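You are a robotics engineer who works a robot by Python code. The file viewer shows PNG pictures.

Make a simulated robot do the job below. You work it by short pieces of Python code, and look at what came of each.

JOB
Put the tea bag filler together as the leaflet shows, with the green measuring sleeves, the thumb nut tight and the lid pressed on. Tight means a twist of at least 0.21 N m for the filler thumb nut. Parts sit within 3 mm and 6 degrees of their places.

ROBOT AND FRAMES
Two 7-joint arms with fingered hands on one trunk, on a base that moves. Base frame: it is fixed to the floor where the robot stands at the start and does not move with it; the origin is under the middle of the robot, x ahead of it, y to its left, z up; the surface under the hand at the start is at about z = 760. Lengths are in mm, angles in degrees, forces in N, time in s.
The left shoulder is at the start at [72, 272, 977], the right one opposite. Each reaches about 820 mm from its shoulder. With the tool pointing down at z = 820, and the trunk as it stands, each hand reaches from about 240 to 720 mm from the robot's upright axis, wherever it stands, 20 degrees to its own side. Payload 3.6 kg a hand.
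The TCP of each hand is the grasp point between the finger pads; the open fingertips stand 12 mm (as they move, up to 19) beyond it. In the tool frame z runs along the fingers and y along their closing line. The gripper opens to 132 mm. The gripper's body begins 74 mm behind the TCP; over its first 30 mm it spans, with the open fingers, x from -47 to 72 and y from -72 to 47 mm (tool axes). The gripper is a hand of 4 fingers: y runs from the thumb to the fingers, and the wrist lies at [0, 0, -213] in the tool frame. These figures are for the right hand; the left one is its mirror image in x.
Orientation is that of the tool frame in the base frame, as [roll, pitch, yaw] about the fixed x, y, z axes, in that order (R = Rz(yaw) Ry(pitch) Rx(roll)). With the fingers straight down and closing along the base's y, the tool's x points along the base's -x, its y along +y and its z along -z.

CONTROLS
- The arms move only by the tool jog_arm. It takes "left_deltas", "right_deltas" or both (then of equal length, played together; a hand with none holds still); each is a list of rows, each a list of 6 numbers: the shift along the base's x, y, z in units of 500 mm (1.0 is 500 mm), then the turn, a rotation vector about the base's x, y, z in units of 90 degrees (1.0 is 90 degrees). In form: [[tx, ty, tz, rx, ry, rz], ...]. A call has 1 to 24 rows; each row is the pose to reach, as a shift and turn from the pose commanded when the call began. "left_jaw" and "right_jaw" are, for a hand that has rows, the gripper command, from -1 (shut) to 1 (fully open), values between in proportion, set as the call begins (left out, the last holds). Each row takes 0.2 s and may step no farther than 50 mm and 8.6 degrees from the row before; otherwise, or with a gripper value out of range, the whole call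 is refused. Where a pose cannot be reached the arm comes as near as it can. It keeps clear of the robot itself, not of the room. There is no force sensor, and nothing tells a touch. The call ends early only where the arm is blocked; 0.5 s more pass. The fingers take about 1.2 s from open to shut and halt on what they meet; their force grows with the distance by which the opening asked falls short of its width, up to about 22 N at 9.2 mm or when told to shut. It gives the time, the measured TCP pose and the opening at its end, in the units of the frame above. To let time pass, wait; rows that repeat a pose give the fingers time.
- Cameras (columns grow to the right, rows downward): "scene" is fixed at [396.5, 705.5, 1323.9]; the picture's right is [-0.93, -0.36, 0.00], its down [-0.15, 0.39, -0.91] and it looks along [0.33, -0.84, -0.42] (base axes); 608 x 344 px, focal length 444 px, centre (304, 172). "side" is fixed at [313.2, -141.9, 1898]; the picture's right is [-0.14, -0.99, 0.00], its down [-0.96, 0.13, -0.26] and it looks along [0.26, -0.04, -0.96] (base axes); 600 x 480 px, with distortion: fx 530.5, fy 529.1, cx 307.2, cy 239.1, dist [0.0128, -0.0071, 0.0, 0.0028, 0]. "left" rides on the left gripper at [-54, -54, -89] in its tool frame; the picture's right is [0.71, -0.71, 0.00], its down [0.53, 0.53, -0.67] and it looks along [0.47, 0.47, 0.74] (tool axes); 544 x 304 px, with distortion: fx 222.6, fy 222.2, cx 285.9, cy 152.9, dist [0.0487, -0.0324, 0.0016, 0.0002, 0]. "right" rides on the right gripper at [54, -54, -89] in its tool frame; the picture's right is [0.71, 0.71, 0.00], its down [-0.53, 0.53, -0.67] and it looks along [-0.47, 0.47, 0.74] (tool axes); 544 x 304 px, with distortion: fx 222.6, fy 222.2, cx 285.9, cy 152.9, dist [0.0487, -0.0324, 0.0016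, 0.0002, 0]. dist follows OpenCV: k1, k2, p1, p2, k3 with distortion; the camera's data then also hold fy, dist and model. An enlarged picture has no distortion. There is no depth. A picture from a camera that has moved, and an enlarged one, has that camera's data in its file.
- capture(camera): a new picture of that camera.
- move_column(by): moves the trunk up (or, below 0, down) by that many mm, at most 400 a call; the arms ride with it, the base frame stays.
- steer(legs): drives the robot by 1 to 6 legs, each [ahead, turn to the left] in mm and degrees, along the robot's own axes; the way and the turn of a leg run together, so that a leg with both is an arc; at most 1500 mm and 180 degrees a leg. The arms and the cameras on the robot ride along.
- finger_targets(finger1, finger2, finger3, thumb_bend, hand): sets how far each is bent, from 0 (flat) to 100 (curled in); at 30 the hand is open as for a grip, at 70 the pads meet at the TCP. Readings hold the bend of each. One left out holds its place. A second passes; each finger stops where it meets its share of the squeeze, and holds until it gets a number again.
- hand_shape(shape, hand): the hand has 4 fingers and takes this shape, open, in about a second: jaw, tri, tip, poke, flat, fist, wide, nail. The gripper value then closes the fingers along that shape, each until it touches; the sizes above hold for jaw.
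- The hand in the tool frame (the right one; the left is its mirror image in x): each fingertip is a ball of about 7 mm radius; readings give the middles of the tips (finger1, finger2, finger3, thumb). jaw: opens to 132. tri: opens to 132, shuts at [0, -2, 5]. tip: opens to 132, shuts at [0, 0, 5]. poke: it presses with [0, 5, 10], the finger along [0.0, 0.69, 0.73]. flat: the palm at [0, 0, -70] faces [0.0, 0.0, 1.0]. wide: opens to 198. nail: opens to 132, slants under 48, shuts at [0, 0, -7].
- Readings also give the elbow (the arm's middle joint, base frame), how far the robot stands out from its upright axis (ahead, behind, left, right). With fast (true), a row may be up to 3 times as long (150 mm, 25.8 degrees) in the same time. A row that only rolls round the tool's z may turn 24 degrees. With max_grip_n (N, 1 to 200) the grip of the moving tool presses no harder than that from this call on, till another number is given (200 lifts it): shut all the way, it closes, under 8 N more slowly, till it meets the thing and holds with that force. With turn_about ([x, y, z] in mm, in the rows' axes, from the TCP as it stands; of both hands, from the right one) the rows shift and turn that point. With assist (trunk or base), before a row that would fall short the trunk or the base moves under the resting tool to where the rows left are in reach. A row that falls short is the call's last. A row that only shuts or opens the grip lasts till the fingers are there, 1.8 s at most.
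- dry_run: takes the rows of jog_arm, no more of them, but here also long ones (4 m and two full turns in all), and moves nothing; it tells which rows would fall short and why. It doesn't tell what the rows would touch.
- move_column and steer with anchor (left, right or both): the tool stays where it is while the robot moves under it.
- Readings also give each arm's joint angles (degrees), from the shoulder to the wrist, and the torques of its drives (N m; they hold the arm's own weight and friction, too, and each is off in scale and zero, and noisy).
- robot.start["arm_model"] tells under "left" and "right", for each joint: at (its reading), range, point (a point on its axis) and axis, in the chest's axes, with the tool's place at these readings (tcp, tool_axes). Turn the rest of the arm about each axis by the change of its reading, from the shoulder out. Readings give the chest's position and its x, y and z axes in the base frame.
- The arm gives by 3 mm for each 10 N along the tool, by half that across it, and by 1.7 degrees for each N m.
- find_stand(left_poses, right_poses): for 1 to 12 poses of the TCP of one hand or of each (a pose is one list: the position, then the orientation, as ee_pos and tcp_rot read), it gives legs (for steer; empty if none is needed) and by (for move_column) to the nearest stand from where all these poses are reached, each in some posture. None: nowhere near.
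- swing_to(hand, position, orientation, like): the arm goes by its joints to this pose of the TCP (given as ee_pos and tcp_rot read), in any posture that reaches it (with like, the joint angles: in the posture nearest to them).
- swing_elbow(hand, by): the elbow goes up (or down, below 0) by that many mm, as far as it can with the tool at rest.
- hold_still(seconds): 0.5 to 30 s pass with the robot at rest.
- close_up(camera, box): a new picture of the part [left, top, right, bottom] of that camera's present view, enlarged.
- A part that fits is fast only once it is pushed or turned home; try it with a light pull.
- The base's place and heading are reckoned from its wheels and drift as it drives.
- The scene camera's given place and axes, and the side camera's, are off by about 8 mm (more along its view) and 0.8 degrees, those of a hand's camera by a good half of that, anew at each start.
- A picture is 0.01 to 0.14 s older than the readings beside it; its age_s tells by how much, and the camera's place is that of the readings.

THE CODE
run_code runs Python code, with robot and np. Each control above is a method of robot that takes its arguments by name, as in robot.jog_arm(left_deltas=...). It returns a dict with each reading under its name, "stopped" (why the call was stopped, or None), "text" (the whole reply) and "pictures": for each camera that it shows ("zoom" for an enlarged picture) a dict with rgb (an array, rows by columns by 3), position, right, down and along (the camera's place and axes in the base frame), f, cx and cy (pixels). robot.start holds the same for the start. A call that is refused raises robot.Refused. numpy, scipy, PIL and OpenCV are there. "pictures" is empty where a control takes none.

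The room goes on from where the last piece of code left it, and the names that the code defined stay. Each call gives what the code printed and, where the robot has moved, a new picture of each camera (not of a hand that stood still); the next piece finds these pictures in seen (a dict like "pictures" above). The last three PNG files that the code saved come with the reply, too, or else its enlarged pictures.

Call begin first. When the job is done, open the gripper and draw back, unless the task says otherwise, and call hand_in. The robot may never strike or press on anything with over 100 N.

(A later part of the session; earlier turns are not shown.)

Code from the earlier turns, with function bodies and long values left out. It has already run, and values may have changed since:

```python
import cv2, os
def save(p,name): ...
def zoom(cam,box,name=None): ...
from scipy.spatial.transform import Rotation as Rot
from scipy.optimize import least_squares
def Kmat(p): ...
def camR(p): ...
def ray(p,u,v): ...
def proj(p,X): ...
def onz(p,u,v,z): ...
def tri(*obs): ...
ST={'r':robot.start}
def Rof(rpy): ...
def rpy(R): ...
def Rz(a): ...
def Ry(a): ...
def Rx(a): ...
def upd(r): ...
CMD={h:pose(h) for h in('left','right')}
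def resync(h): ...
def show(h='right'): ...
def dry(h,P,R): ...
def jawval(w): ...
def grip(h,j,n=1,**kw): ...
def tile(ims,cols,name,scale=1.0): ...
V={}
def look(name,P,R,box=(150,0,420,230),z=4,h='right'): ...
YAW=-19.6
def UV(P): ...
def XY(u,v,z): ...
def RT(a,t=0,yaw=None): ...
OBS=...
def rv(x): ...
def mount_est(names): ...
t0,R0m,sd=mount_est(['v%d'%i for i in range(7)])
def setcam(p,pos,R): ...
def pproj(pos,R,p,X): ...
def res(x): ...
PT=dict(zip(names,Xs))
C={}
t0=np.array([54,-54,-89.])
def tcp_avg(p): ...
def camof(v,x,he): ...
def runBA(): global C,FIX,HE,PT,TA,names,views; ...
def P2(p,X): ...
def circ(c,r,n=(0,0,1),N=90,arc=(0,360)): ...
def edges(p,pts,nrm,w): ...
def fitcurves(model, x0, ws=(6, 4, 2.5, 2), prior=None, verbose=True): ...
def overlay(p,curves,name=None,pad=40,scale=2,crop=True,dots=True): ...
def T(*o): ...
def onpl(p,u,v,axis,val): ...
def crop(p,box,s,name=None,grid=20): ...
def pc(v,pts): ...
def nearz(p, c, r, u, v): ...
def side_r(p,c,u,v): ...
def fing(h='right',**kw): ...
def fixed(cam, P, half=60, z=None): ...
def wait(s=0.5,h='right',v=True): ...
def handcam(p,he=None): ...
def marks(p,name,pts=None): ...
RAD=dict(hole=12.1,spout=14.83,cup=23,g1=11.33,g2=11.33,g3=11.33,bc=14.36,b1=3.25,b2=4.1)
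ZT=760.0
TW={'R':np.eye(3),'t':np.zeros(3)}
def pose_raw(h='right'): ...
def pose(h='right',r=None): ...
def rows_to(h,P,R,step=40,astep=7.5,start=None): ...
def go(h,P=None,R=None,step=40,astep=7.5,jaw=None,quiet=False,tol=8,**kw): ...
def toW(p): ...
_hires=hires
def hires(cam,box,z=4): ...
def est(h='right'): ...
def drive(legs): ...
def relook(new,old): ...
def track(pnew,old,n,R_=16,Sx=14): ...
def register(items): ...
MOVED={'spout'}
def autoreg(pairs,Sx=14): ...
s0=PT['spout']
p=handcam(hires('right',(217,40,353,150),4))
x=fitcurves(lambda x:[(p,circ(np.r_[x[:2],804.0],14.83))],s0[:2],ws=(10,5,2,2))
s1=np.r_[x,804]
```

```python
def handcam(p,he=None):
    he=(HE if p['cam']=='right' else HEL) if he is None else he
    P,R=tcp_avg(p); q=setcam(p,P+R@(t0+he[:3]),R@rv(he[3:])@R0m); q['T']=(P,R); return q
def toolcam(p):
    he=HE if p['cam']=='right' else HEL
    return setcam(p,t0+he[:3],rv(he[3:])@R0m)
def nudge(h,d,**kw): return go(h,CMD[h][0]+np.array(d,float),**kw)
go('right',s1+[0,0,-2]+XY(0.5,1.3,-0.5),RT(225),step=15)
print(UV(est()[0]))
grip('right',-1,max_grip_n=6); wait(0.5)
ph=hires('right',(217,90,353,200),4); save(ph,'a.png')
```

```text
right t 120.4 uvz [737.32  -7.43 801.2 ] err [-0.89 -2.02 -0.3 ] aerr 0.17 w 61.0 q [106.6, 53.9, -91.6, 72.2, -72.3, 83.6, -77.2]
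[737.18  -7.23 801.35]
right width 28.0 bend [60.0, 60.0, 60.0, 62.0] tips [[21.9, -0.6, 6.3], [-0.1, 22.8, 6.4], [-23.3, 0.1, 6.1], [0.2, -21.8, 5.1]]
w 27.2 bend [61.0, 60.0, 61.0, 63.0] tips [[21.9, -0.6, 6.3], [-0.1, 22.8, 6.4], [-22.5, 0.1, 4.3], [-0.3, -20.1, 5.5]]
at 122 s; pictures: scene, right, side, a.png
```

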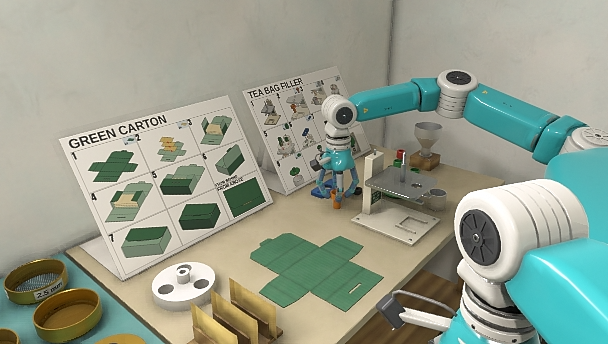

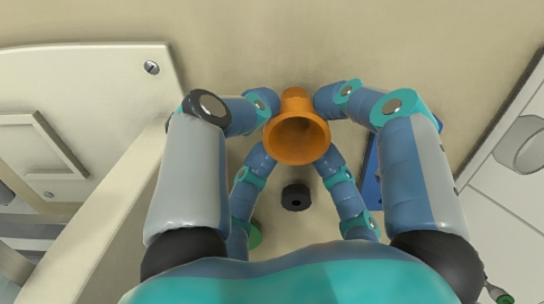

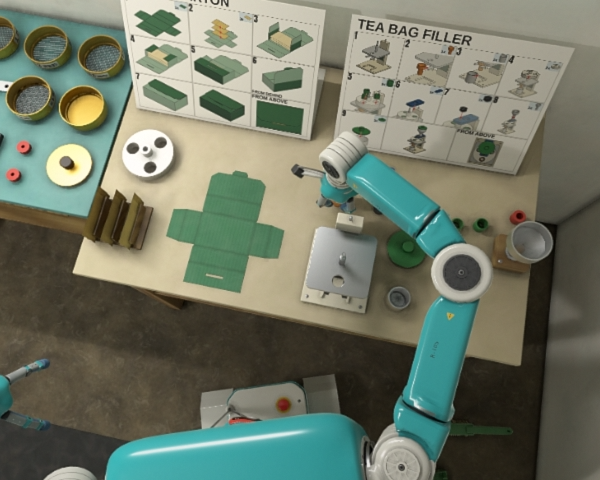

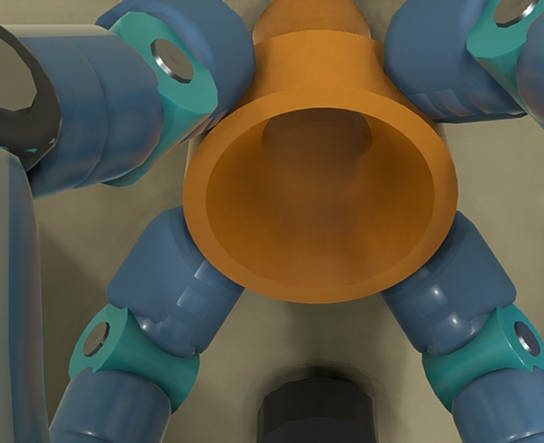

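```python
def nvec(a,b): n=np.array([np.tan(np.radians(a)),np.tan(np.radians(b)),1.]); return n/np.linalg.norm(n)
def inhand(p,radii,x0,ws=(12,6,3,2),name=None,arcs=None,dz=None):
    q=toolcam(p); dz=dz or [0]*len(radii); arcs=arcs or [(0,360)]*len(radii)
    mod=lambda x:[(q,circ(x[:3]+d*nvec(x[3],x[4]),r,nvec(x[3],x[4]),arc=a)) for r,d,a in zip(radii,dz,arcs)]
    x=fitcurves(mod,x0,ws=ws); print('in tool',x)
    if name: overlay(q,[c for _,c in mod(x)],name,crop=False,scale=1.5)
    return x
x=inhand(ph,[14.83,17.9],[0,0,-2.7,0,0])
nudge('right',[0,0,20],step=8); wait(0.5)
ph=hires('right',(217,90,353,200),4); x=inhand(ph,[14.83,17.9],x,name='a.png')
save(fixed('scene',pose()[0],40,z=6),'b.png')
```

```text
n 166 of 180 med 0.24 inl 1.00 in tool [ 0.81  0.71 -2.64 -0.23  0.49]
right t 123.3 uvz [737.81  -6.4  821.2 ] err [-0.4 -1.  -0.3] aerr 0.25 w 27.1 q [108.2, 54.2, -90.8, 71.2, -71.5, 85.8, -77.8]
w 27.1 bend [61.0, 60.0, 61.0, 63.0] tips [[21.9, -0.6, 6.3], [-0.1, 22.8, 6.4], [-22.5, 0.1, 4.3], [-0.3, -20.1, 5.5]]
   n 166 of 180 med 0.24 inl 1.00 in tool [ 0.84  0.68 -2.57 -0.47  0.74]
at 124 s; pictures: scene, right, side, a.png, b.png
```

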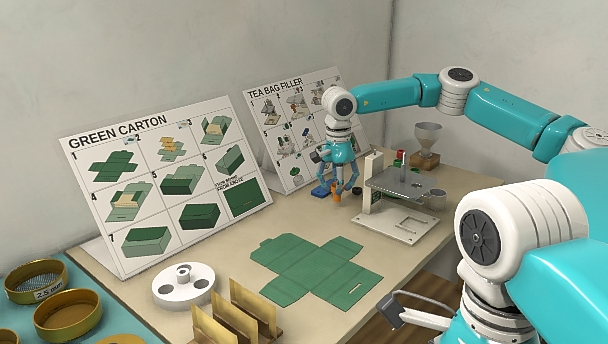

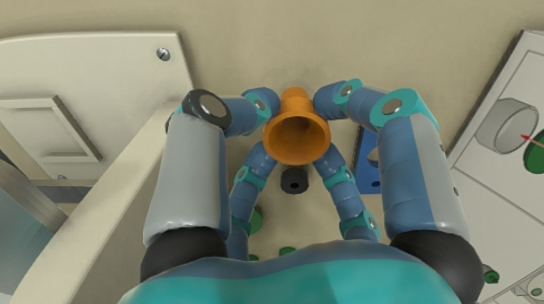

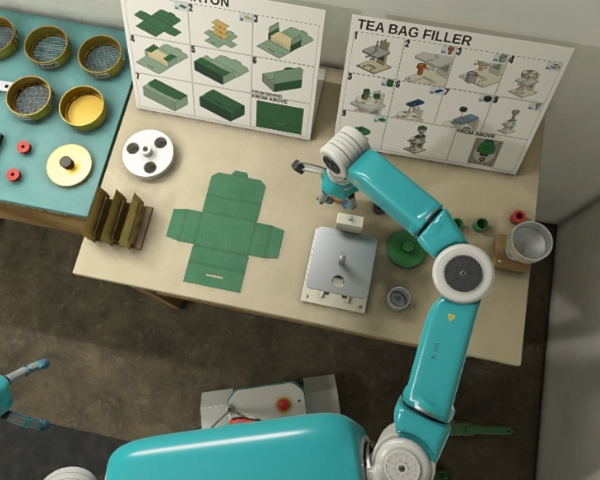

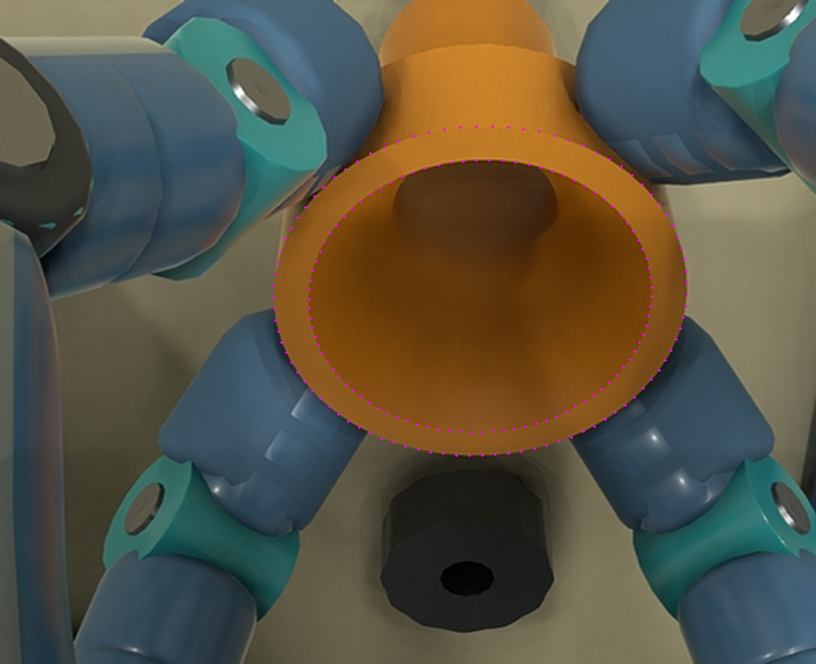

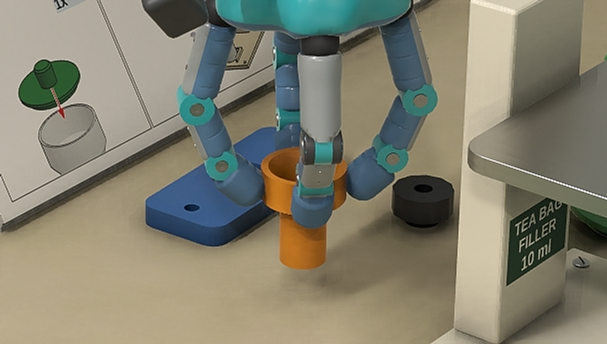

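```python
go('right',s1+[0,0,195],RT(225),step=30)
go('right',XY(488,100,1000),RT(225),step=30)
go('right',XY(488,100,815),RT(225),step=25)
ph=hires('right',(217,90,353,200),4); x=inhand(ph,[14.83,17.9],x)
P,R=est(); top=P+R@x[:3]; print(UV(top))
nudge('right',[0,0,804.0-top[2]-0.3],step=4); wait(0.5,v=False)
P,R=est(); print(UV(P+R@x[:3]))
grip('right',jawval(60)); wait(0.5)
nudge('right',[0,0,60],step=20)
p=handcam(hires('right',(217,30,353,140),4))
xx=fitcurves(lambda x:[(p,circ(np.r_[x[:2],804.0],r)) for r in (14.83,17.9)],top[:2],ws=(10,5,2,2)); PT['spout']=np.r_[xx,804]; print(UV(PT['spout']))
overlay(p,[circ(PT['spout'],14.83)],'a.png',crop=False,scale=1)
```

```text
right t 126.1 uvz [736.07 -10.2  999.9 ] err [-1.64 -3.5   0.9 ] aerr 0.25 w 27.2 q [123.1, 49.0, -86.4, 49.6, -68.3, 107.5, -86.8]
right t 128.6 uvz [ 486.85   98.17 1000.9 ] err [-1.15 -1.83  0.9 ] aerr 0.15 w 27.5 q [135.4, 48.3, -81.4, 95.1, -51.1, 95.4, -38.1]
right t 130.8 uvz [489.34  98.31 814.  ] err [ 1.34 -1.69 -1.  ] aerr 0.25 w 27.6 q [120.3, 45.5, -91.4, 112.3, -69.3, 74.0, -28.5]
   n 163 of 180 med 0.24 inl 0.99 in tool [ 0.8   0.83 -2.71  1.14  0.25]
[490.22  98.83 816.57]
right t 132.1 uvz [488.45  98.74 802.4 ] err [ 0.45 -1.26  0.27] aerr 0.18 w 27.3 q [119.2, 45.1, -92.1, 113.0, -70.8, 72.9, -27.8]
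[489.98  98.36 805.29]
right width 59.8 bend [52.0, 52.0, 52.0, 52.0] tips [[36.0, -0.4, 5.1], [-0.6, 36.8, 4.7], [-36.9, 0.1, 4.6], [0.0, -37.2, 5.7]]
w 59.8 bend [52.0, 52.0, 52.0, 52.0] tips [[36.0, -0.4, 5.1], [-0.6, 36.8, 4.7], [-36.9, 0.1, 4.6], [0.0, -37.2, 5.7]]
right t 136.2 uvz [487.03  96.75 863.1 ] err [-0.97 -3.25  0.97] aerr 0.18 w 59.8 q [124.4, 47.5, -88.3, 110.5, -63.5, 78.6, -30.8]
   n 173 of 180 med 0.49 inl 0.94 [489.61  97.13 804.  ]
at 136 s; pictures: scene, right, side, a.png
```

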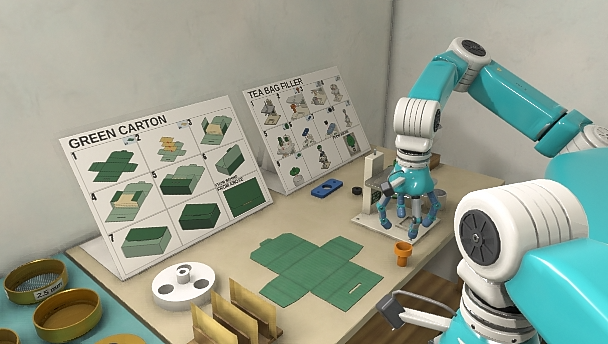

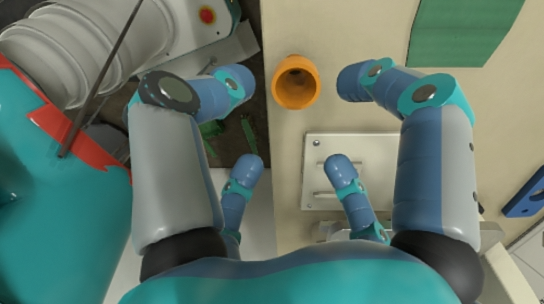

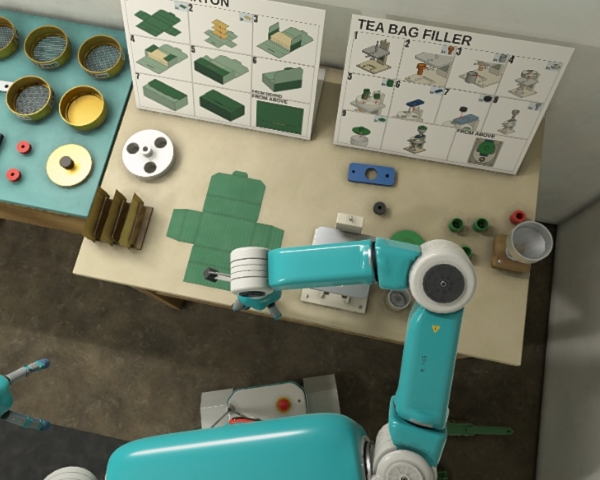

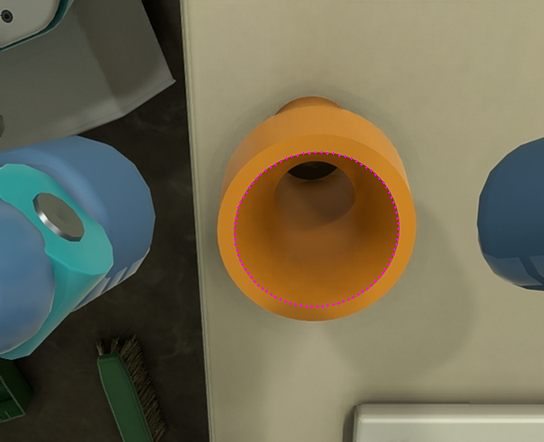

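```python
go('right',XY(488,90,1030),RT(225))
grip('right',1)
drive([[-130,0]])
def relook(new,old):
    P,R=tcp_avg(V[old]); look(new,P,R,box=(190,0,420,215))
relook('r3','v5'); relook('r4','v4')
autoreg([('r3','v5'),('r4','v4')],Sx=22)
for P,R in [(XY(490,97,772),RT(180,75)),(XY(480,-41,830),RT(180,75)),(XY(536,-41,830),RT(180,75))]:
    print(dry('right',P,R)[:200])
```

```text
right t 137.7 uvz [ 487.88   86.87 1031.3 ] err [-0.12 -3.13  1.3 ] aerr 0.25 w 59.8 q [137.0, 49.7, -79.8, 92.6, -49.4, 99.5, -39.4]
right width 131.9 bend [30.0, 29.0, 29.0, 30.0] tips [[71.9, -0.9, 4.7], [-0.1, 72.7, 4.6], [-73.3, 0.1, 4.9], [-0.3, -72.8, 5.1]]
t: 140.8 [-50.3, 2.0, 0.2] [486.0, 249.0, 642.0, 409.0]
right t 144.4 uvz [ 487.41  -53.   1014.9 ] err [-1.62 -1.37 -3.05] aerr 0.26 w 132.0 q [124.0, 60.6, -74.6, 86.1, -61.9, 108.7, -147.3]
r3 (865, 919, 3) 8.0 meas-cmd [-1.48 -1.05 -2.85] [-0.    0.22 -0.14]
right t 147.7 uvz [ 539.66    0.18 1026.6 ] err [ 0.04 -0.57 -1.69] aerr 0.08 w 132.0 q [130.1, 47.5, -87.3, 62.0, -60.5, 106.5, -105.9]
r4 (865, 919, 3) 8.7 meas-cmd [-0.16 -0.55 -1.79] [0.04 0.02 0.07]
r3 ['sp', 'pin', 'hole', 'FR', 'FL', 'cup', 'knob', 'nut', 'b2']
r4 ['sp', 'pin', 'hole', 'FR', 'BL', 'cup', 'knob', 'g3', 'g1', 'g2', 'b1', 'b2', 'bc', 'ss']
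drift [-0.28 -0.32 -0.01] per view [[ 0.46  0.15  0.49 -0.08 -0.04 -0.02]
 [-0.46 -0.15  0.    0.01  0.01  0.02]] max res 4.9
every row is in reach
right fingertips at the last pose, as now bent (base frame): [[516.0, -79.0, 840.0], [474.0, -142.0, 769.0], [480.0, -67.0, 698.0], [523.0, -4.0, 769.0]]
every row is in reach
right fingertips at the last pose, as now bent (base frame): [[460.0, -206.0, 898.0], [418.0, -269.0, 827.0], [425.0, -194.0, 756.0], [467.0, -131.0, 827.0]]
every row is in reach
right fingertips at the last pose, as now bent (base frame): [[513.0, -225.0, 898.0], [471.0, -287.0, 827.0], [478.0, -212.0, 756.0], [520.0, -150.0, 827.0]]
at 148 s; pictures: scene, right, left, side, 367_zoom.png, 368_zoom.png, 369_zoom.png
```

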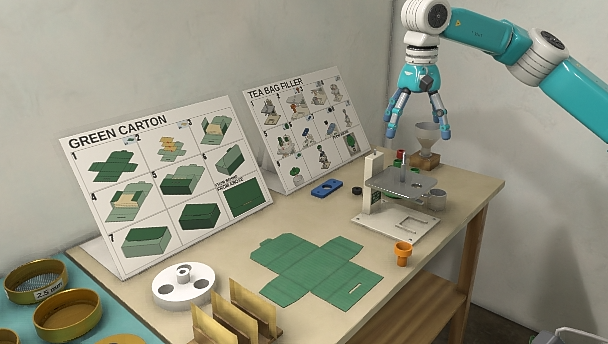

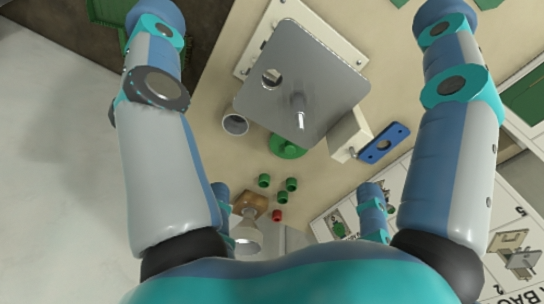

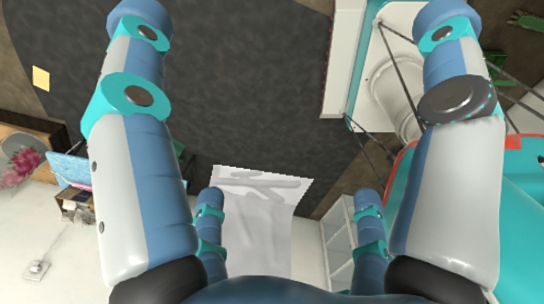

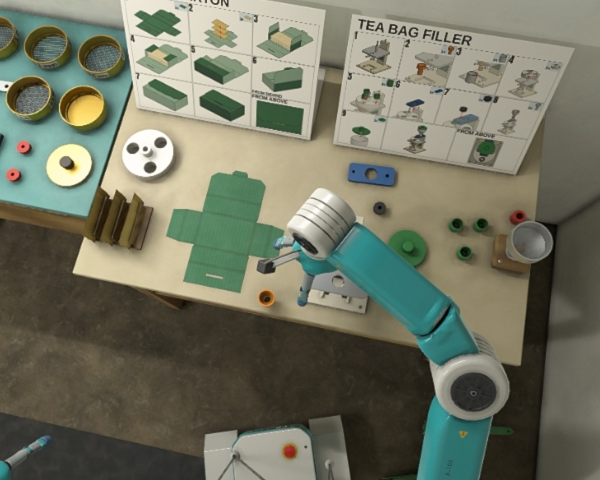

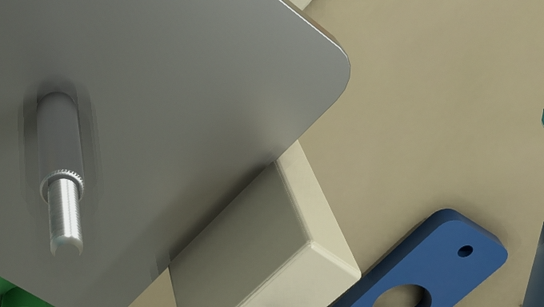

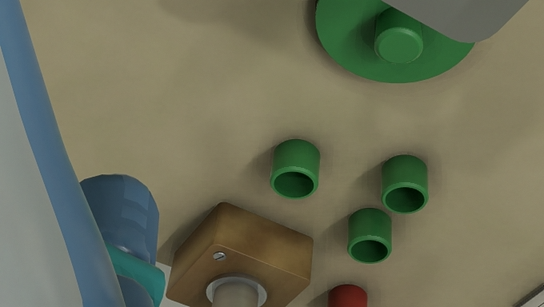

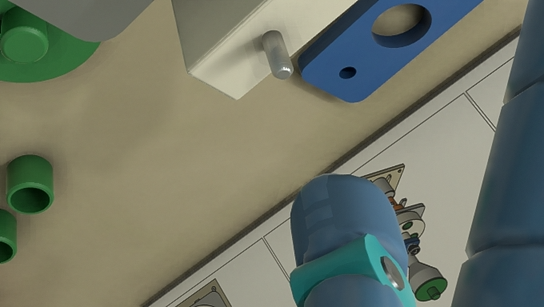

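```python
go('right',XY(470,60,1010),RT(180,40))
fing(finger1=0,finger3=100); wait(3,v=False); fing(finger2=56,thumb_bend=56); wait(1)
Rs=RT(180,75); tipc=np.array([0,0,4.5])
G=PT['spout'].copy(); G[2]=ZT+11
go('right',XY(420,97,900),Rs)
go('right',G-Rs@tipc+XY(-45,0,8),Rs,step=25)
p=handcam(hires('right',(230,20,400,160),4))
xx=fitcurves(lambda x:[(p,circ(np.r_[x[:2],804.0],r)) for r in (14.83,17.9)],G[:2],ws=(10,5,2,2)); print(UV(np.r_[xx,804]),'tip',UV(p['T'][0]+p['T'][1]@tipc))
overlay(p,[circ(np.r_[xx,804],14.83),circ(np.r_[xx,760],10)],'a.png',crop=False,scale=1)
save(fixed('scene',G+XY(-40,0,20),80),'b.png')
```

```text
right t 151.7 uvz [ 469.7    60.17 1008.6 ] err [-0.3   0.17 -1.4 ] aerr 0.22 w 132.0 q [148.3, 45.5, -100.8, 103.6, -82.2, 83.8, 11.7]
w 95.7 bend [18.0, 29.0, 37.0, 30.0] tips [[84.0, 0.1, -0.1], [-0.1, 72.7, 4.6], [-60.0, -0.2, 9.8], [-0.3, -72.8, 5.1]]
w 97.5 bend [4.0, 37.0, 74.0, 34.0] tips [[98.3, 0.7, -10.9], [0.1, 59.0, 10.0], [-1.2, 0.2, 2.7], [-0.3, -52.2, 11.3]]
w 92.1 bend [4.0, 42.0, 81.0, 57.0] tips [[98.3, 0.7, -10.9], [-0.3, 51.0, 12.2], [10.4, 0.5, -6.8], [-0.1, -39.2, 9.9]]
right t 159.9 uvz [418.82  96.38 899.2 ] err [-1.18 -0.62 -0.8 ] aerr 0.21 w 88.1 q [148.0, 14.3, -112.6, 118.7, -108.8, 96.1, 60.1]
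right t 161.8 uvz [438.9   96.27 777.9 ] err [-1.36 -0.86 -2.26] aerr 0.14 w 88.1 q [119.6, 10.4, -112.8, 112.3, -130.1, 111.0, 61.2]
   n 165 of 180 med 0.63 inl 0.74 [490.98  97.24 804.  ] tip [443.66  95.99 776.39]
at 162 s; pictures: scene, right, side, a.png, b.png
```

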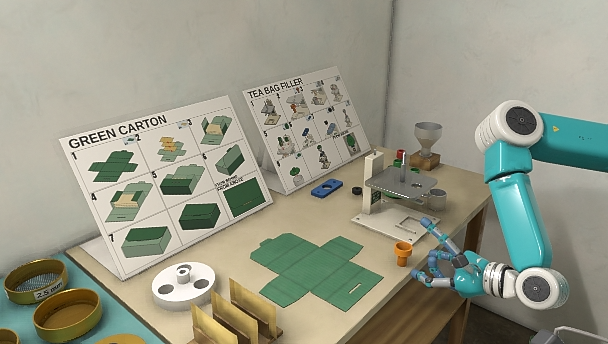

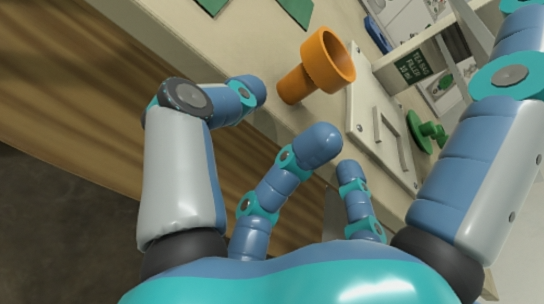

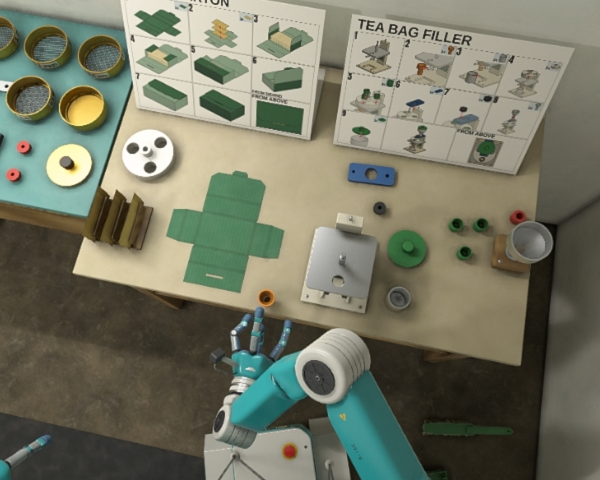

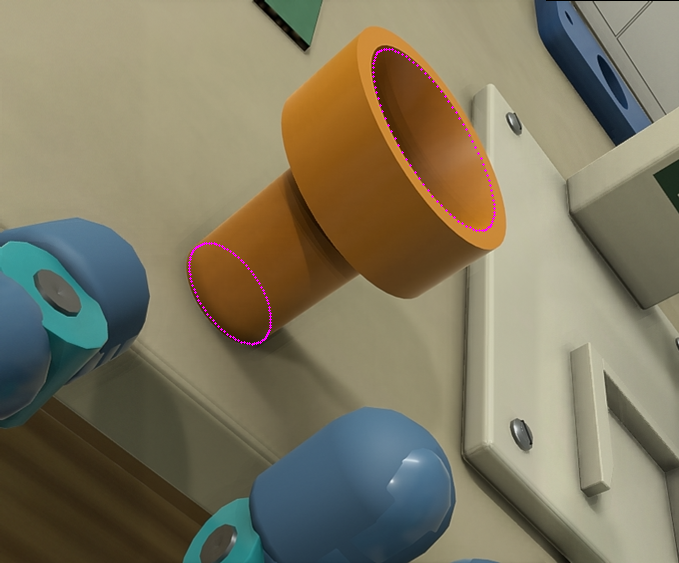

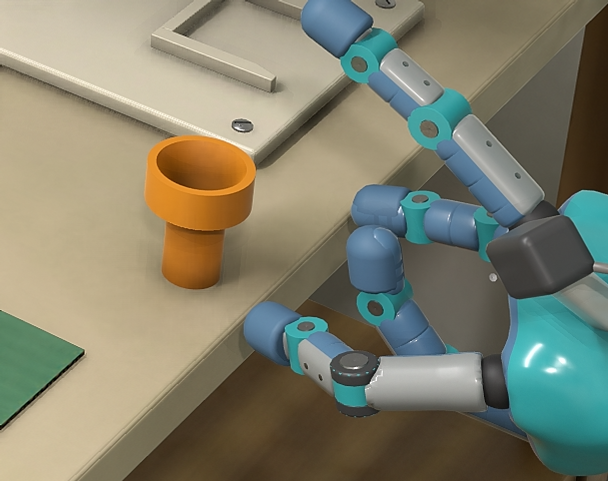

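```python
wait(0.5)
nudge('right',XY(-15,0,0),max_grip_n=12)
fing(finger3=100); wait(2)
fing(finger2=56,thumb_bend=56); wait(1)
save(fixed('scene',G+XY(-40,0,20),80),'b.png')
```

```text
w 88.1 bend [4.0, 42.0, 90.0, 56.0] tips [[98.3, 0.7, -10.9], [-0.3, 51.0, 12.2], [18.0, -0.9, -22.1], [-0.1, -30.4, 6.7]]
right t 163.0 uvz [423.65  96.5  778.5 ] err [-1.61 -0.63 -1.66] aerr 0.15 w 88.1 q [118.5, 9.6, -110.4, 113.3, -129.8, 114.3, 61.1]
w 88.1 bend [4.0, 50.0, 99.0, 56.0] tips [[98.3, 0.7, -10.9], [0.5, 37.6, 9.5], [17.7, 0.0, -37.1], [-0.1, -30.4, 6.7]]
w 88.1 bend [4.0, 56.0, 100.0, 56.0] tips [[98.3, 0.7, -10.9], [-0.1, 29.8, 4.2], [16.6, -0.5, -39.1], [-0.1, -30.4, 6.7]]
w 88.1 bend [4.0, 56.0, 100.0, 56.0] tips [[98.3, 0.7, -10.9], [-0.1, 29.8, 4.2], [16.6, -0.5, -39.1], [-0.1, -30.4, 6.7]]
w 88.1 bend [4.0, 56.0, 100.0, 56.0] tips [[98.3, 0.7, -10.9], [-0.1, 29.8, 4.2], [16.6, -0.5, -39.1], [-0.1, -30.4, 6.7]]
at 168 s; pictures: scene, right, side, b.png
```

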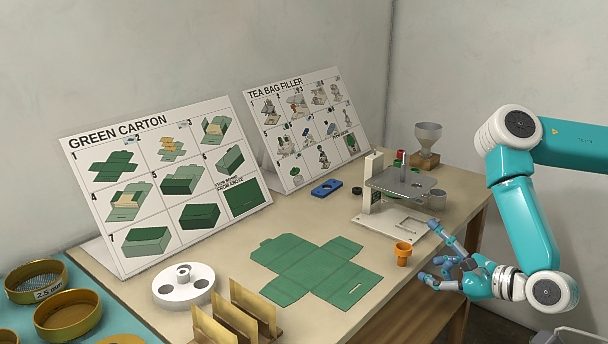

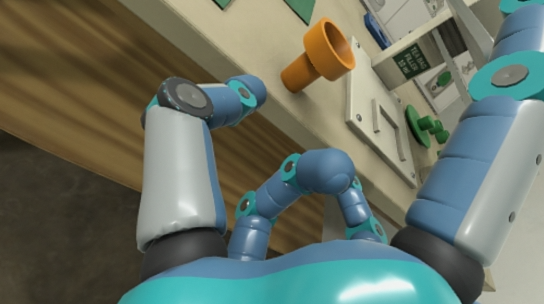

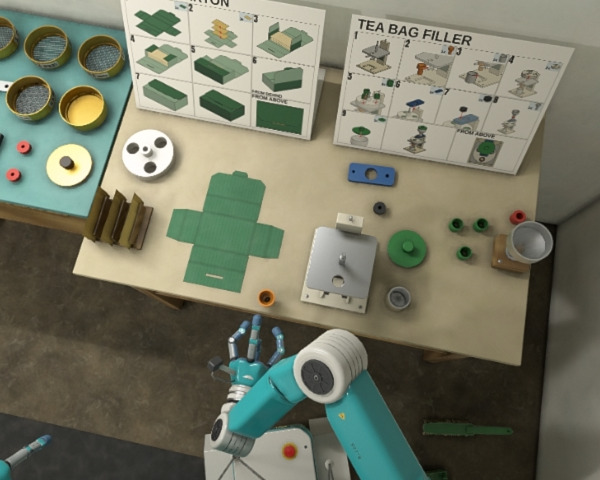

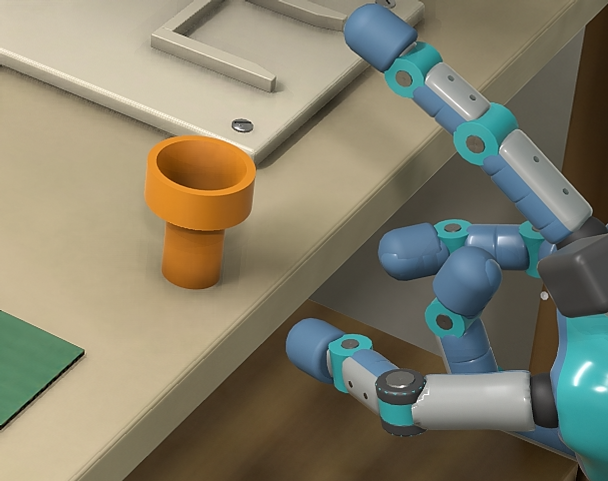

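```python
def servo(pt_tool,target,h='right',n=2,step=5,tolm=0.5,axes=(1,1,1)):
    for i in range(n):
        P,R=est(h); e=(np.array(target)-(P+R@pt_tool))*np.array(axes)
        if np.linalg.norm(e)<tolm: break
        nudge(h,e,step=step,quiet=True)
    P,R=est(h); print('servo at',UV(P+R@pt_tool),'target',UV(target))
G=XY(490.4,97.3,770.5)
go('right',G-Rs@tipc+XY(-20,0.8,6),Rs,step=15)
go('right',G-Rs@tipc+XY(1,0.8,4),Rs,step=8)
servo(tipc,G)
ph=hires('right',(230,60,400,190),4); p=handcam(ph)
xx=fitcurves(lambda x:[(p,circ(x[:3],r)) for r in (14.83,17.9)],np.r_[G[:2],804],ws=(14,6,3,2)); print(UV(xx),'tip',UV(p['T'][0]+p['T'][1]@tipc))
overlay(p,[circ(xx,14.83),circ(xx-[0,0,44],10)],'a.png',crop=False,scale=1)
save(fixed('scene',G+XY(-10,0,20),50),'b.png')
```

```text
right t 169.5 uvz [464.89  96.86 777.6 ] err [-1.16 -1.24 -0.06] aerr 0.07 w 88.1 q [122.5, 10.9, -117.3, 109.9, -129.4, 104.0, 61.5]
right t 170.5 uvz [486.04 100.63 773.2 ] err [-1.01  2.53 -2.46] aerr 0.15 w 88.1 q [121.9, 12.2, -118.9, 107.6, -131.3, 101.2, 59.8]
servo at [489.94  98.85 771.07] target [490.4  97.3 770.5]
   n 172 of 180 med 0.24 inl 0.98 [489.25  98.84 804.89] tip [489.94  98.85 771.07]
at 172 s; pictures: scene, right, side, a.png, b.png
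```

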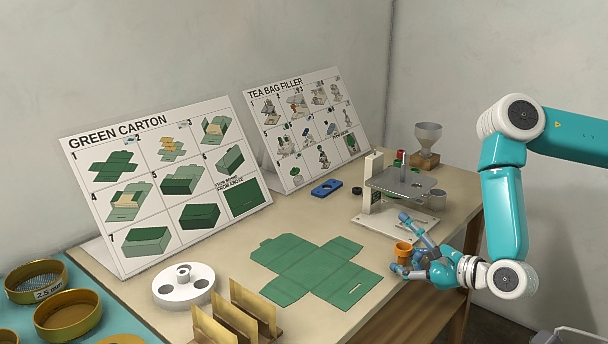

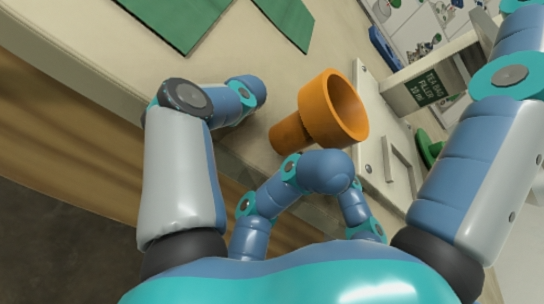

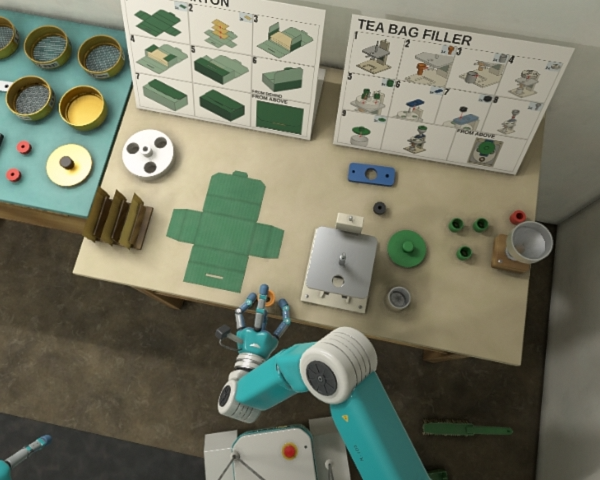

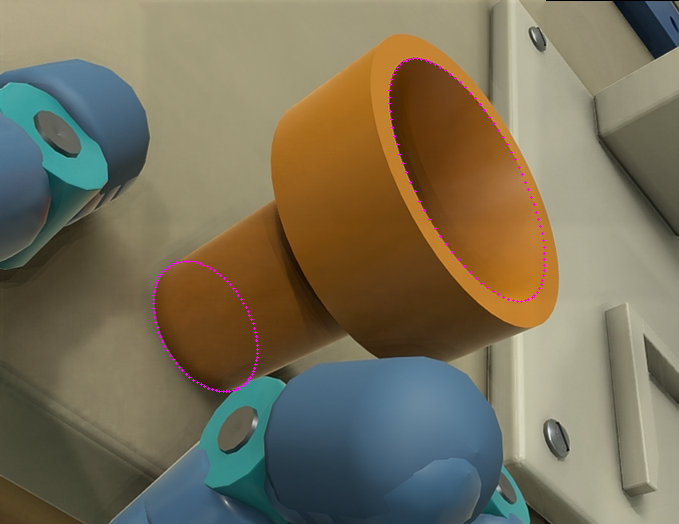

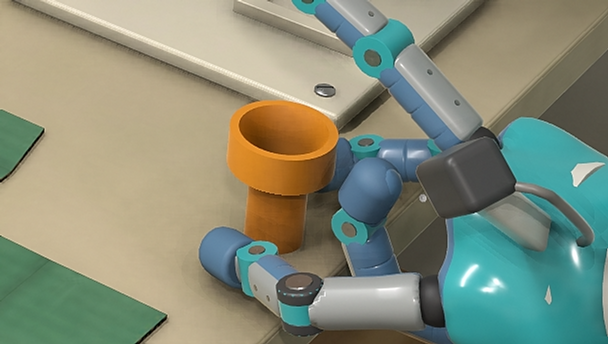

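```python
fing(finger2=61,thumb_bend=61); wait(0.5)
fing(finger2=72,thumb_bend=72); wait(1.0)
Pt,Rt_=p['T']
def tool_init(top,P,R):
    n=R.T@np.array([0,0,1.]); return R.T@(top-P),n
def inhand2(p,circles,c0,n0,ws=(14,6,3,2),name=None):
    # circles: (radius, offset along n, arc)
    q=toolcam(p); n0=n0/np.linalg.norm(n0); a=np.cross(n0,[0.3,1,0.2]); a/=np.linalg.norm(a); b=np.cross(n0,a)
    def N(x): n=n0+a*x[3]/57.3+b*x[4]/57.3; return n/np.linalg.norm(n)
    mod=lambda x:[(q,circ(x[:3]+d*N(x),r,N(x))) for r,d in circles]
    x=fitcurves(mod,np.r_[c0,0,0],ws=ws); print('in tool',x[:3],'turn',x[3:])
    if name: overlay(q,[c for _,c in mod(x)],name,crop=False,scale=1.3)
    return x[:3],N(x)
c_,n_=tool_init(xx,Pt,Rt_); print(c_,n_)
ph=hires('right',(230,60,400,190),4); c_,n_=inhand2(ph,[(14.83,0),(17.9,0)],c_,n_)
nudge('right',[0,0,15],step=5); wait(.5)
ph=hires('right',(230,60,400,190),4); c_,n_=inhand2(ph,[(14.83,0),(17.9,0)],c_,n_,name='a.png')
P,R=tcp_avg(ph); print('axis',UV(R@n_),'top',UV(P+R@c_))
save(fixed('scene',G+XY(-10,0,30),50),'b.png')
```

```text
w 86.2 bend [4.0, 61.0, 100.0, 61.0] tips [[98.3, 0.7, -10.9], [0.1, 20.9, 5.1], [16.6, -0.5, -39.1], [0.4, -21.4, 5.4]]
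w 86.2 bend [4.0, 61.0, 100.0, 61.0] tips [[98.3, 0.7, -10.9], [0.1, 20.9, 5.1], [16.6, -0.5, -39.1], [0.4, -21.4, 5.4]]
w 83.8 bend [4.0, 58.0, 100.0, 76.0] tips [[98.3, 0.7, -10.9], [-0.4, 22.6, 9.2], [16.6, -0.5, -39.1], [0.1, -2.8, 3.7]]
w 83.8 bend [4.0, 58.0, 100.0, 79.0] tips [[98.3, 0.7, -10.9], [0.5, 23.9, 10.6], [16.6, -0.5, -39.1], [0.1, -2.0, 3.5]]
[32.48  0.06 -4.93] [ 0.97  0.   -0.26]
   n 38 of 180 med 0.30 inl 0.68 in tool [ 36.87  -7.83 -21.35] turn [ 6.52 -3.81]
right t 176.0 uvz [484.26  97.88 787.2 ] err [-2.19  0.49 -0.7 ] aerr 0.16 w 83.5 q [123.4, 13.4, -118.0, 108.8, -130.6, 101.3, 59.0]
w 83.5 bend [4.0, 57.0, 100.0, 79.0] tips [[98.3, 0.7, -10.9], [0.5, 24.9, 9.9], [16.6, -0.5, -39.1], [0.0, -2.6, 3.0]]
   n 94 of 180 med 0.47 inl 0.71 in tool [33.42 10.38 -6.85] turn [-3.66 -0.35]
axis [ 0.07 -0.05  1.  ] top [486.76  87.44 820.65]
at 177 s; pictures: scene, right, side, a.png, b.png
```

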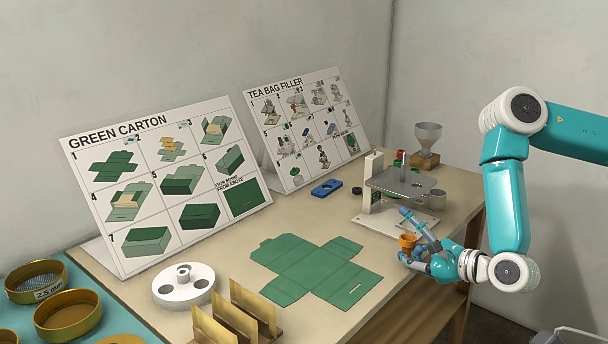

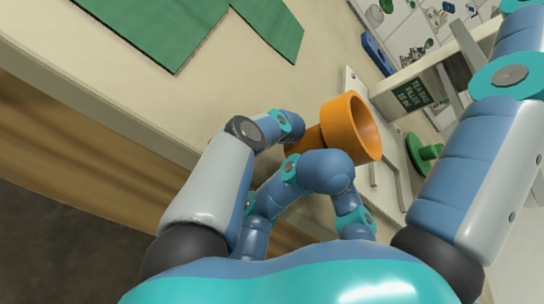

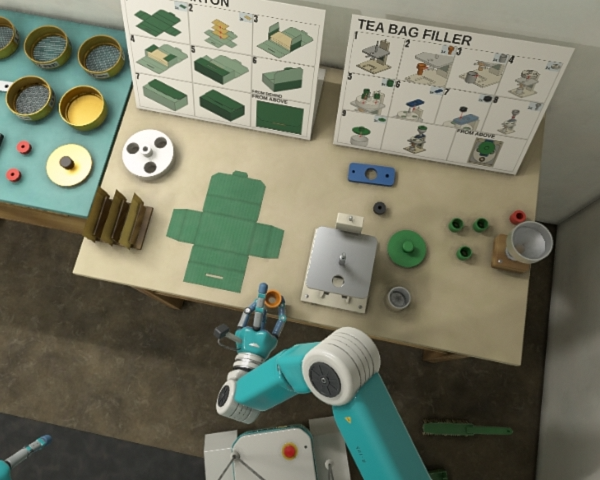

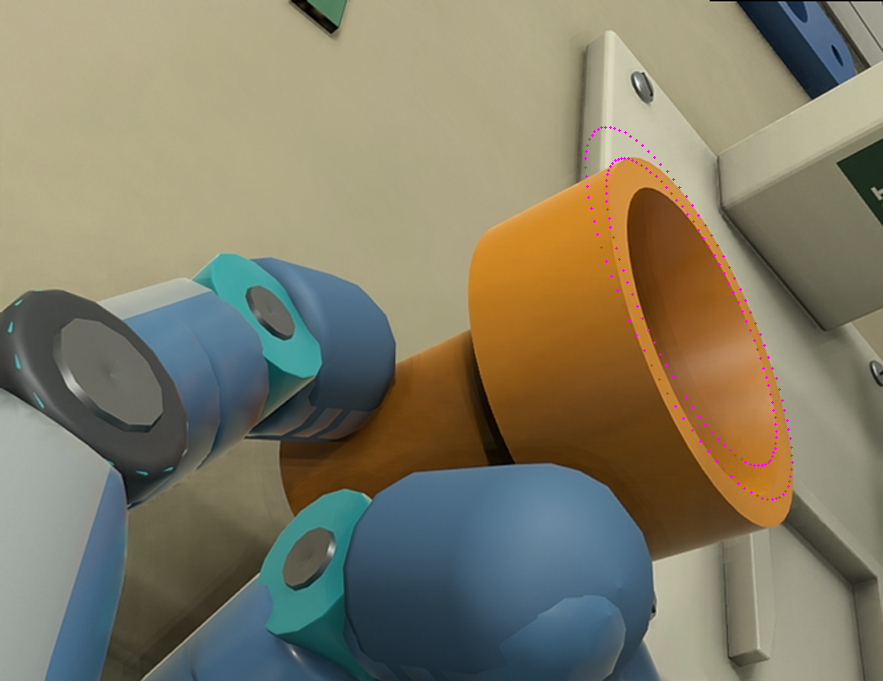

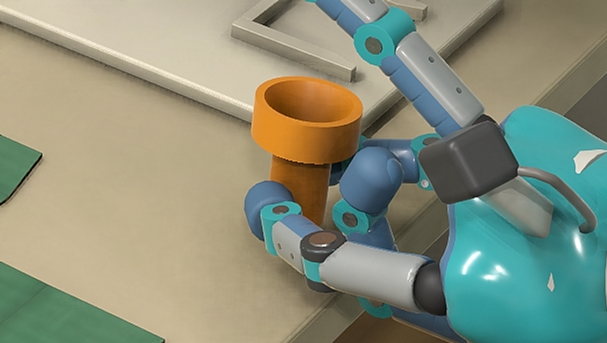

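```python
c_,n_=inhand2(ph,[(14.83,0),(17.9,0)],c_+np.array([0,3,0]),n_,ws=(22,14,8,4,2,2),name='a.png')
P,R=tcp_avg(ph); print('axis',UV(R@n_),'top',UV(P+R@c_))
wait(3)
ph=hires('right',(270,70,406,190),4); c_,n_=inhand2(ph,[(14.83,0),(17.9,0)],c_,n_,name='b.png')
P,R=tcp_avg(ph); print('axis',UV(R@n_),'top',UV(P+R@c_))
```

```text
n 174 of 180 med 0.24 inl 0.99 in tool [32.3  14.68 -5.8 ] turn [-2.9  -1.11]
axis [ 0.02 -0.09  1.  ] top [487.47  83.13 819.3 ]
w 83.9 bend [4.0, 57.0, 100.0, 79.0] tips [[98.3, 0.7, -10.9], [0.5, 24.9, 9.9], [16.6, -0.5, -39.1], [0.0, -2.6, 3.0]]
   n 176 of 180 med 0.24 inl 0.99 in tool [32.29 14.69 -5.78] turn [0.02 0.03]
axis [ 0.02 -0.09  1.  ] top [487.55  83.2  819.27]
at 180 s; pictures: scene, side, a.png, b.png
```

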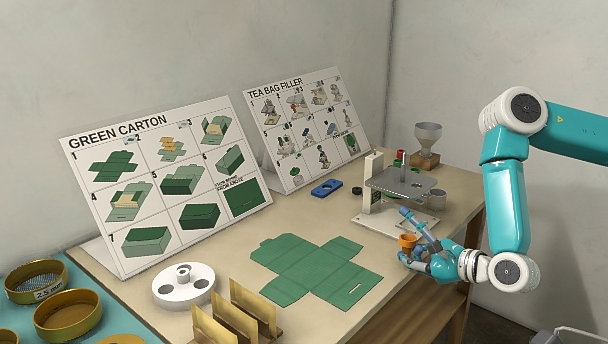

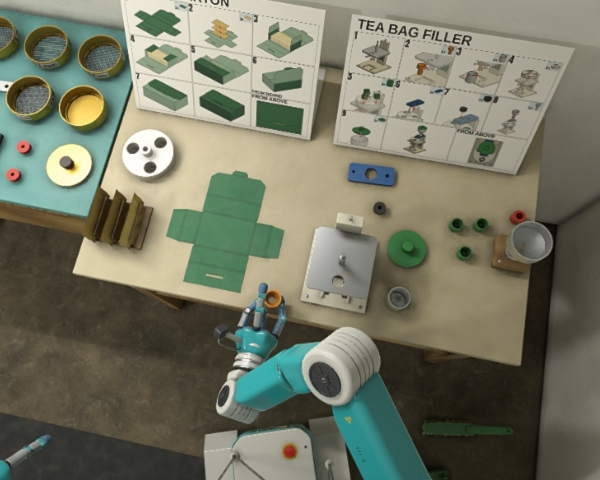

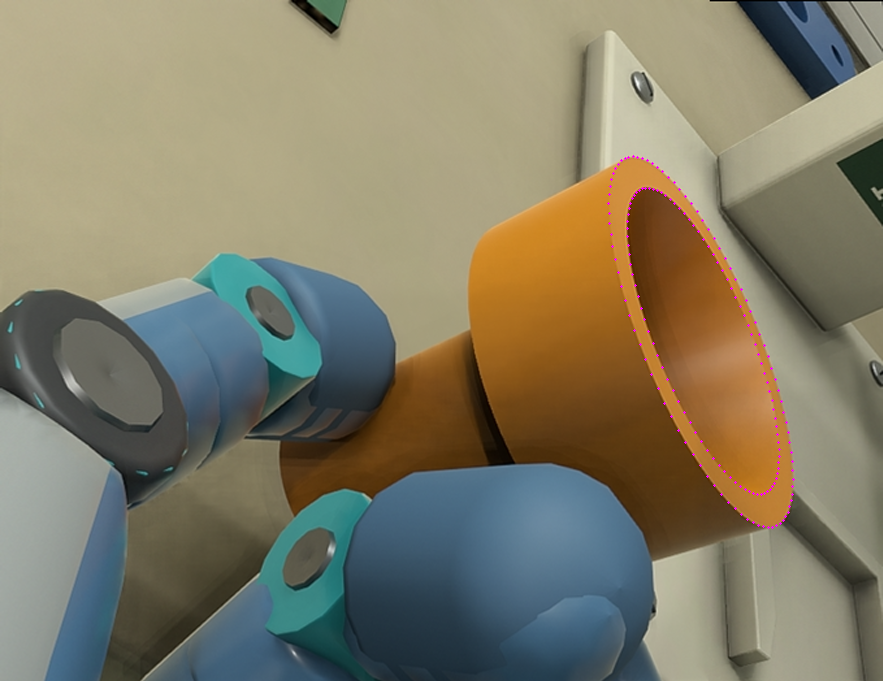

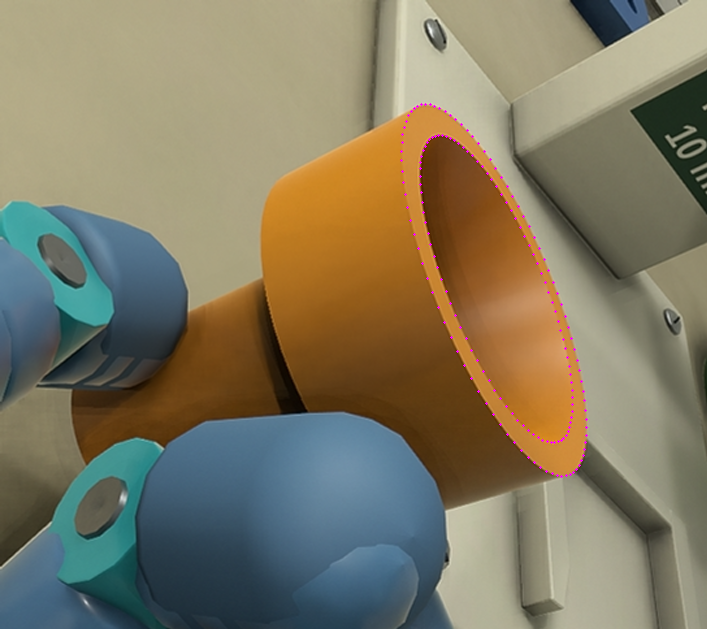

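```python
def align(a,b):
    a=a/np.linalg.norm(a);b=np.array(b,float)/np.linalg.norm(b); v=np.cross(a,b); s=np.linalg.norm(v)
    return Rot.from_rotvec(v/(s+1e-12)*np.arctan2(s,a@b)).as_matrix()
UP=np.array([0,0,1.])
# machine frame: origin under the spindle, a along its centre line
MY=YAW+0.25; M0=np.r_[PT['sp'][:2],0]
def MX(a,b,z): return M0+Rz(MY)@np.array([a,b,z],float)
def MI(P): return Rz(-MY)@(np.array(P)-M0)
def TM(*o): return MI(tri(*[(C[v],u+.5,w+.5) for v,u,w in o])[0])
print('hole',MI(PT['hole']),'pin',MI(PT['pin']))
for o in [(('v6',508,656),('v5',517,262),('scene',790,486)),(('v6',547,656),('v5',552,262),('scene',776,492)),(('v6',651,657),('v5',644,262),('scene',742,520)),(('v6',691,657),('v5',679,262),('scene',729,528))]: print('fork',TM(*o))
c6=C['v6']
def onM(p,u,v,axis,val):
    o,w=ray(p,u+.5,v+.5); o=MI(o);w=Rz(-MY)@w; return o+w*(val-o[axis])/w[axis]
print([onM(c6,*q,2,846.5) for q in[(558,664),(635,664),(557.5,696),(626,696)]])
print('U',[onM(c6,*q,2,766.2) for q in[(519,484),(657,484)]],[onM(c6,*q,2,772.2) for q in[(519,498),(657,498)]])
Ri=align(Rs@n_,UP)@Rs
go('right',XY(468,85,862)-Ri@c_,Ri,step=20)
go('right',XY(468,-40.9,862)-Ri@c_,Ri,step=25)
go('right',MX(-88,0,862)-Ri@c_,Ri,step=10)
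ph=hires('right',(270,50,440,230),4); c_,n_=inhand2(ph,[(14.83,0),(17.9,0)],c_,n_)
p=handcam(ph);P,R=p['T']; print('axis',UV(R@n_),'top',MI(P+R@c_))
def seg(a,b,n=12): return np.linspace(a,b,n)
def poly(pts,z,n=10): return [seg(MX(*a,z),MX(*b,z),n) for a,b in zip(pts[:-1],pts[1:])]
FORK=poly([(-20,-23.6),(-63.5,-23.6),(-63.5,-13.5),(-57.3,-10.3),(-25,-10.3)],846.5)+poly([(-20,23.6),(-63.5,23.6),(-63.5,13.5),(-57.3,10.3),(-25,10.3)],846.5)
overlay(p,FORK+[circ(P+R@c_,17.9,R@n_)],'a.png',crop=False,scale=1.4)
save(fixed('scene',MX(-70,0,845),50),'b.png')
```

```text
hole [-37.06   0.03 871.86] pin [ 77.14  -0.08 932.7 ]
fork [-63.99 -23.67 846.19]
fork [-63.65 -13.53 846.69]
fork [-63.49  13.56 846.49]
fork [-63.53  23.77 846.91]
[array([-57.16, -10.68, 846.5 ]), array([-57.18,   9.94, 846.5 ]), array([-24.52, -10.64, 846.5 ]), array([-24.56,  10.03, 846.5 ])]
U [array([ -9.6 , -23.79, 766.2 ]), array([ -9.42,  24.29, 766.2 ])] [array([-10.62, -23.68, 772.2 ]), array([-10.45,  23.93, 772.2 ])]
right t 180.6 uvz [464.77  96.61 827.2 ] err [-1.18 -0.18 -0.91] aerr 0.18 w 83.7 q [128.9, 14.1, -114.5, 112.3, -124.8, 104.5, 53.8]
right t 182.2 uvz [465.89 -28.37 826.3 ] err [-0.05  0.75 -1.81] aerr 0.14 w 83.7 q [131.9, 25.6, -125.7, 137.3, -129.7, 106.9, 69.4]
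right t 183.4 uvz [485.96 -29.01 826.1 ] err [-1.69  0.25 -2.01] aerr 0.18 w 83.7 q [131.9, 27.8, -128.0, 135.0, -132.8, 103.7, 66.8]
   n 175 of 180 med 0.19 inl 0.99 in tool [32.17 14.73 -6.26] turn [-0.37  0.09]
axis [-0.01  0.    1.  ] top [-89.04  -0.18 860.42]
at 183 s; pictures: scene, right, side, a.png, b.png
```

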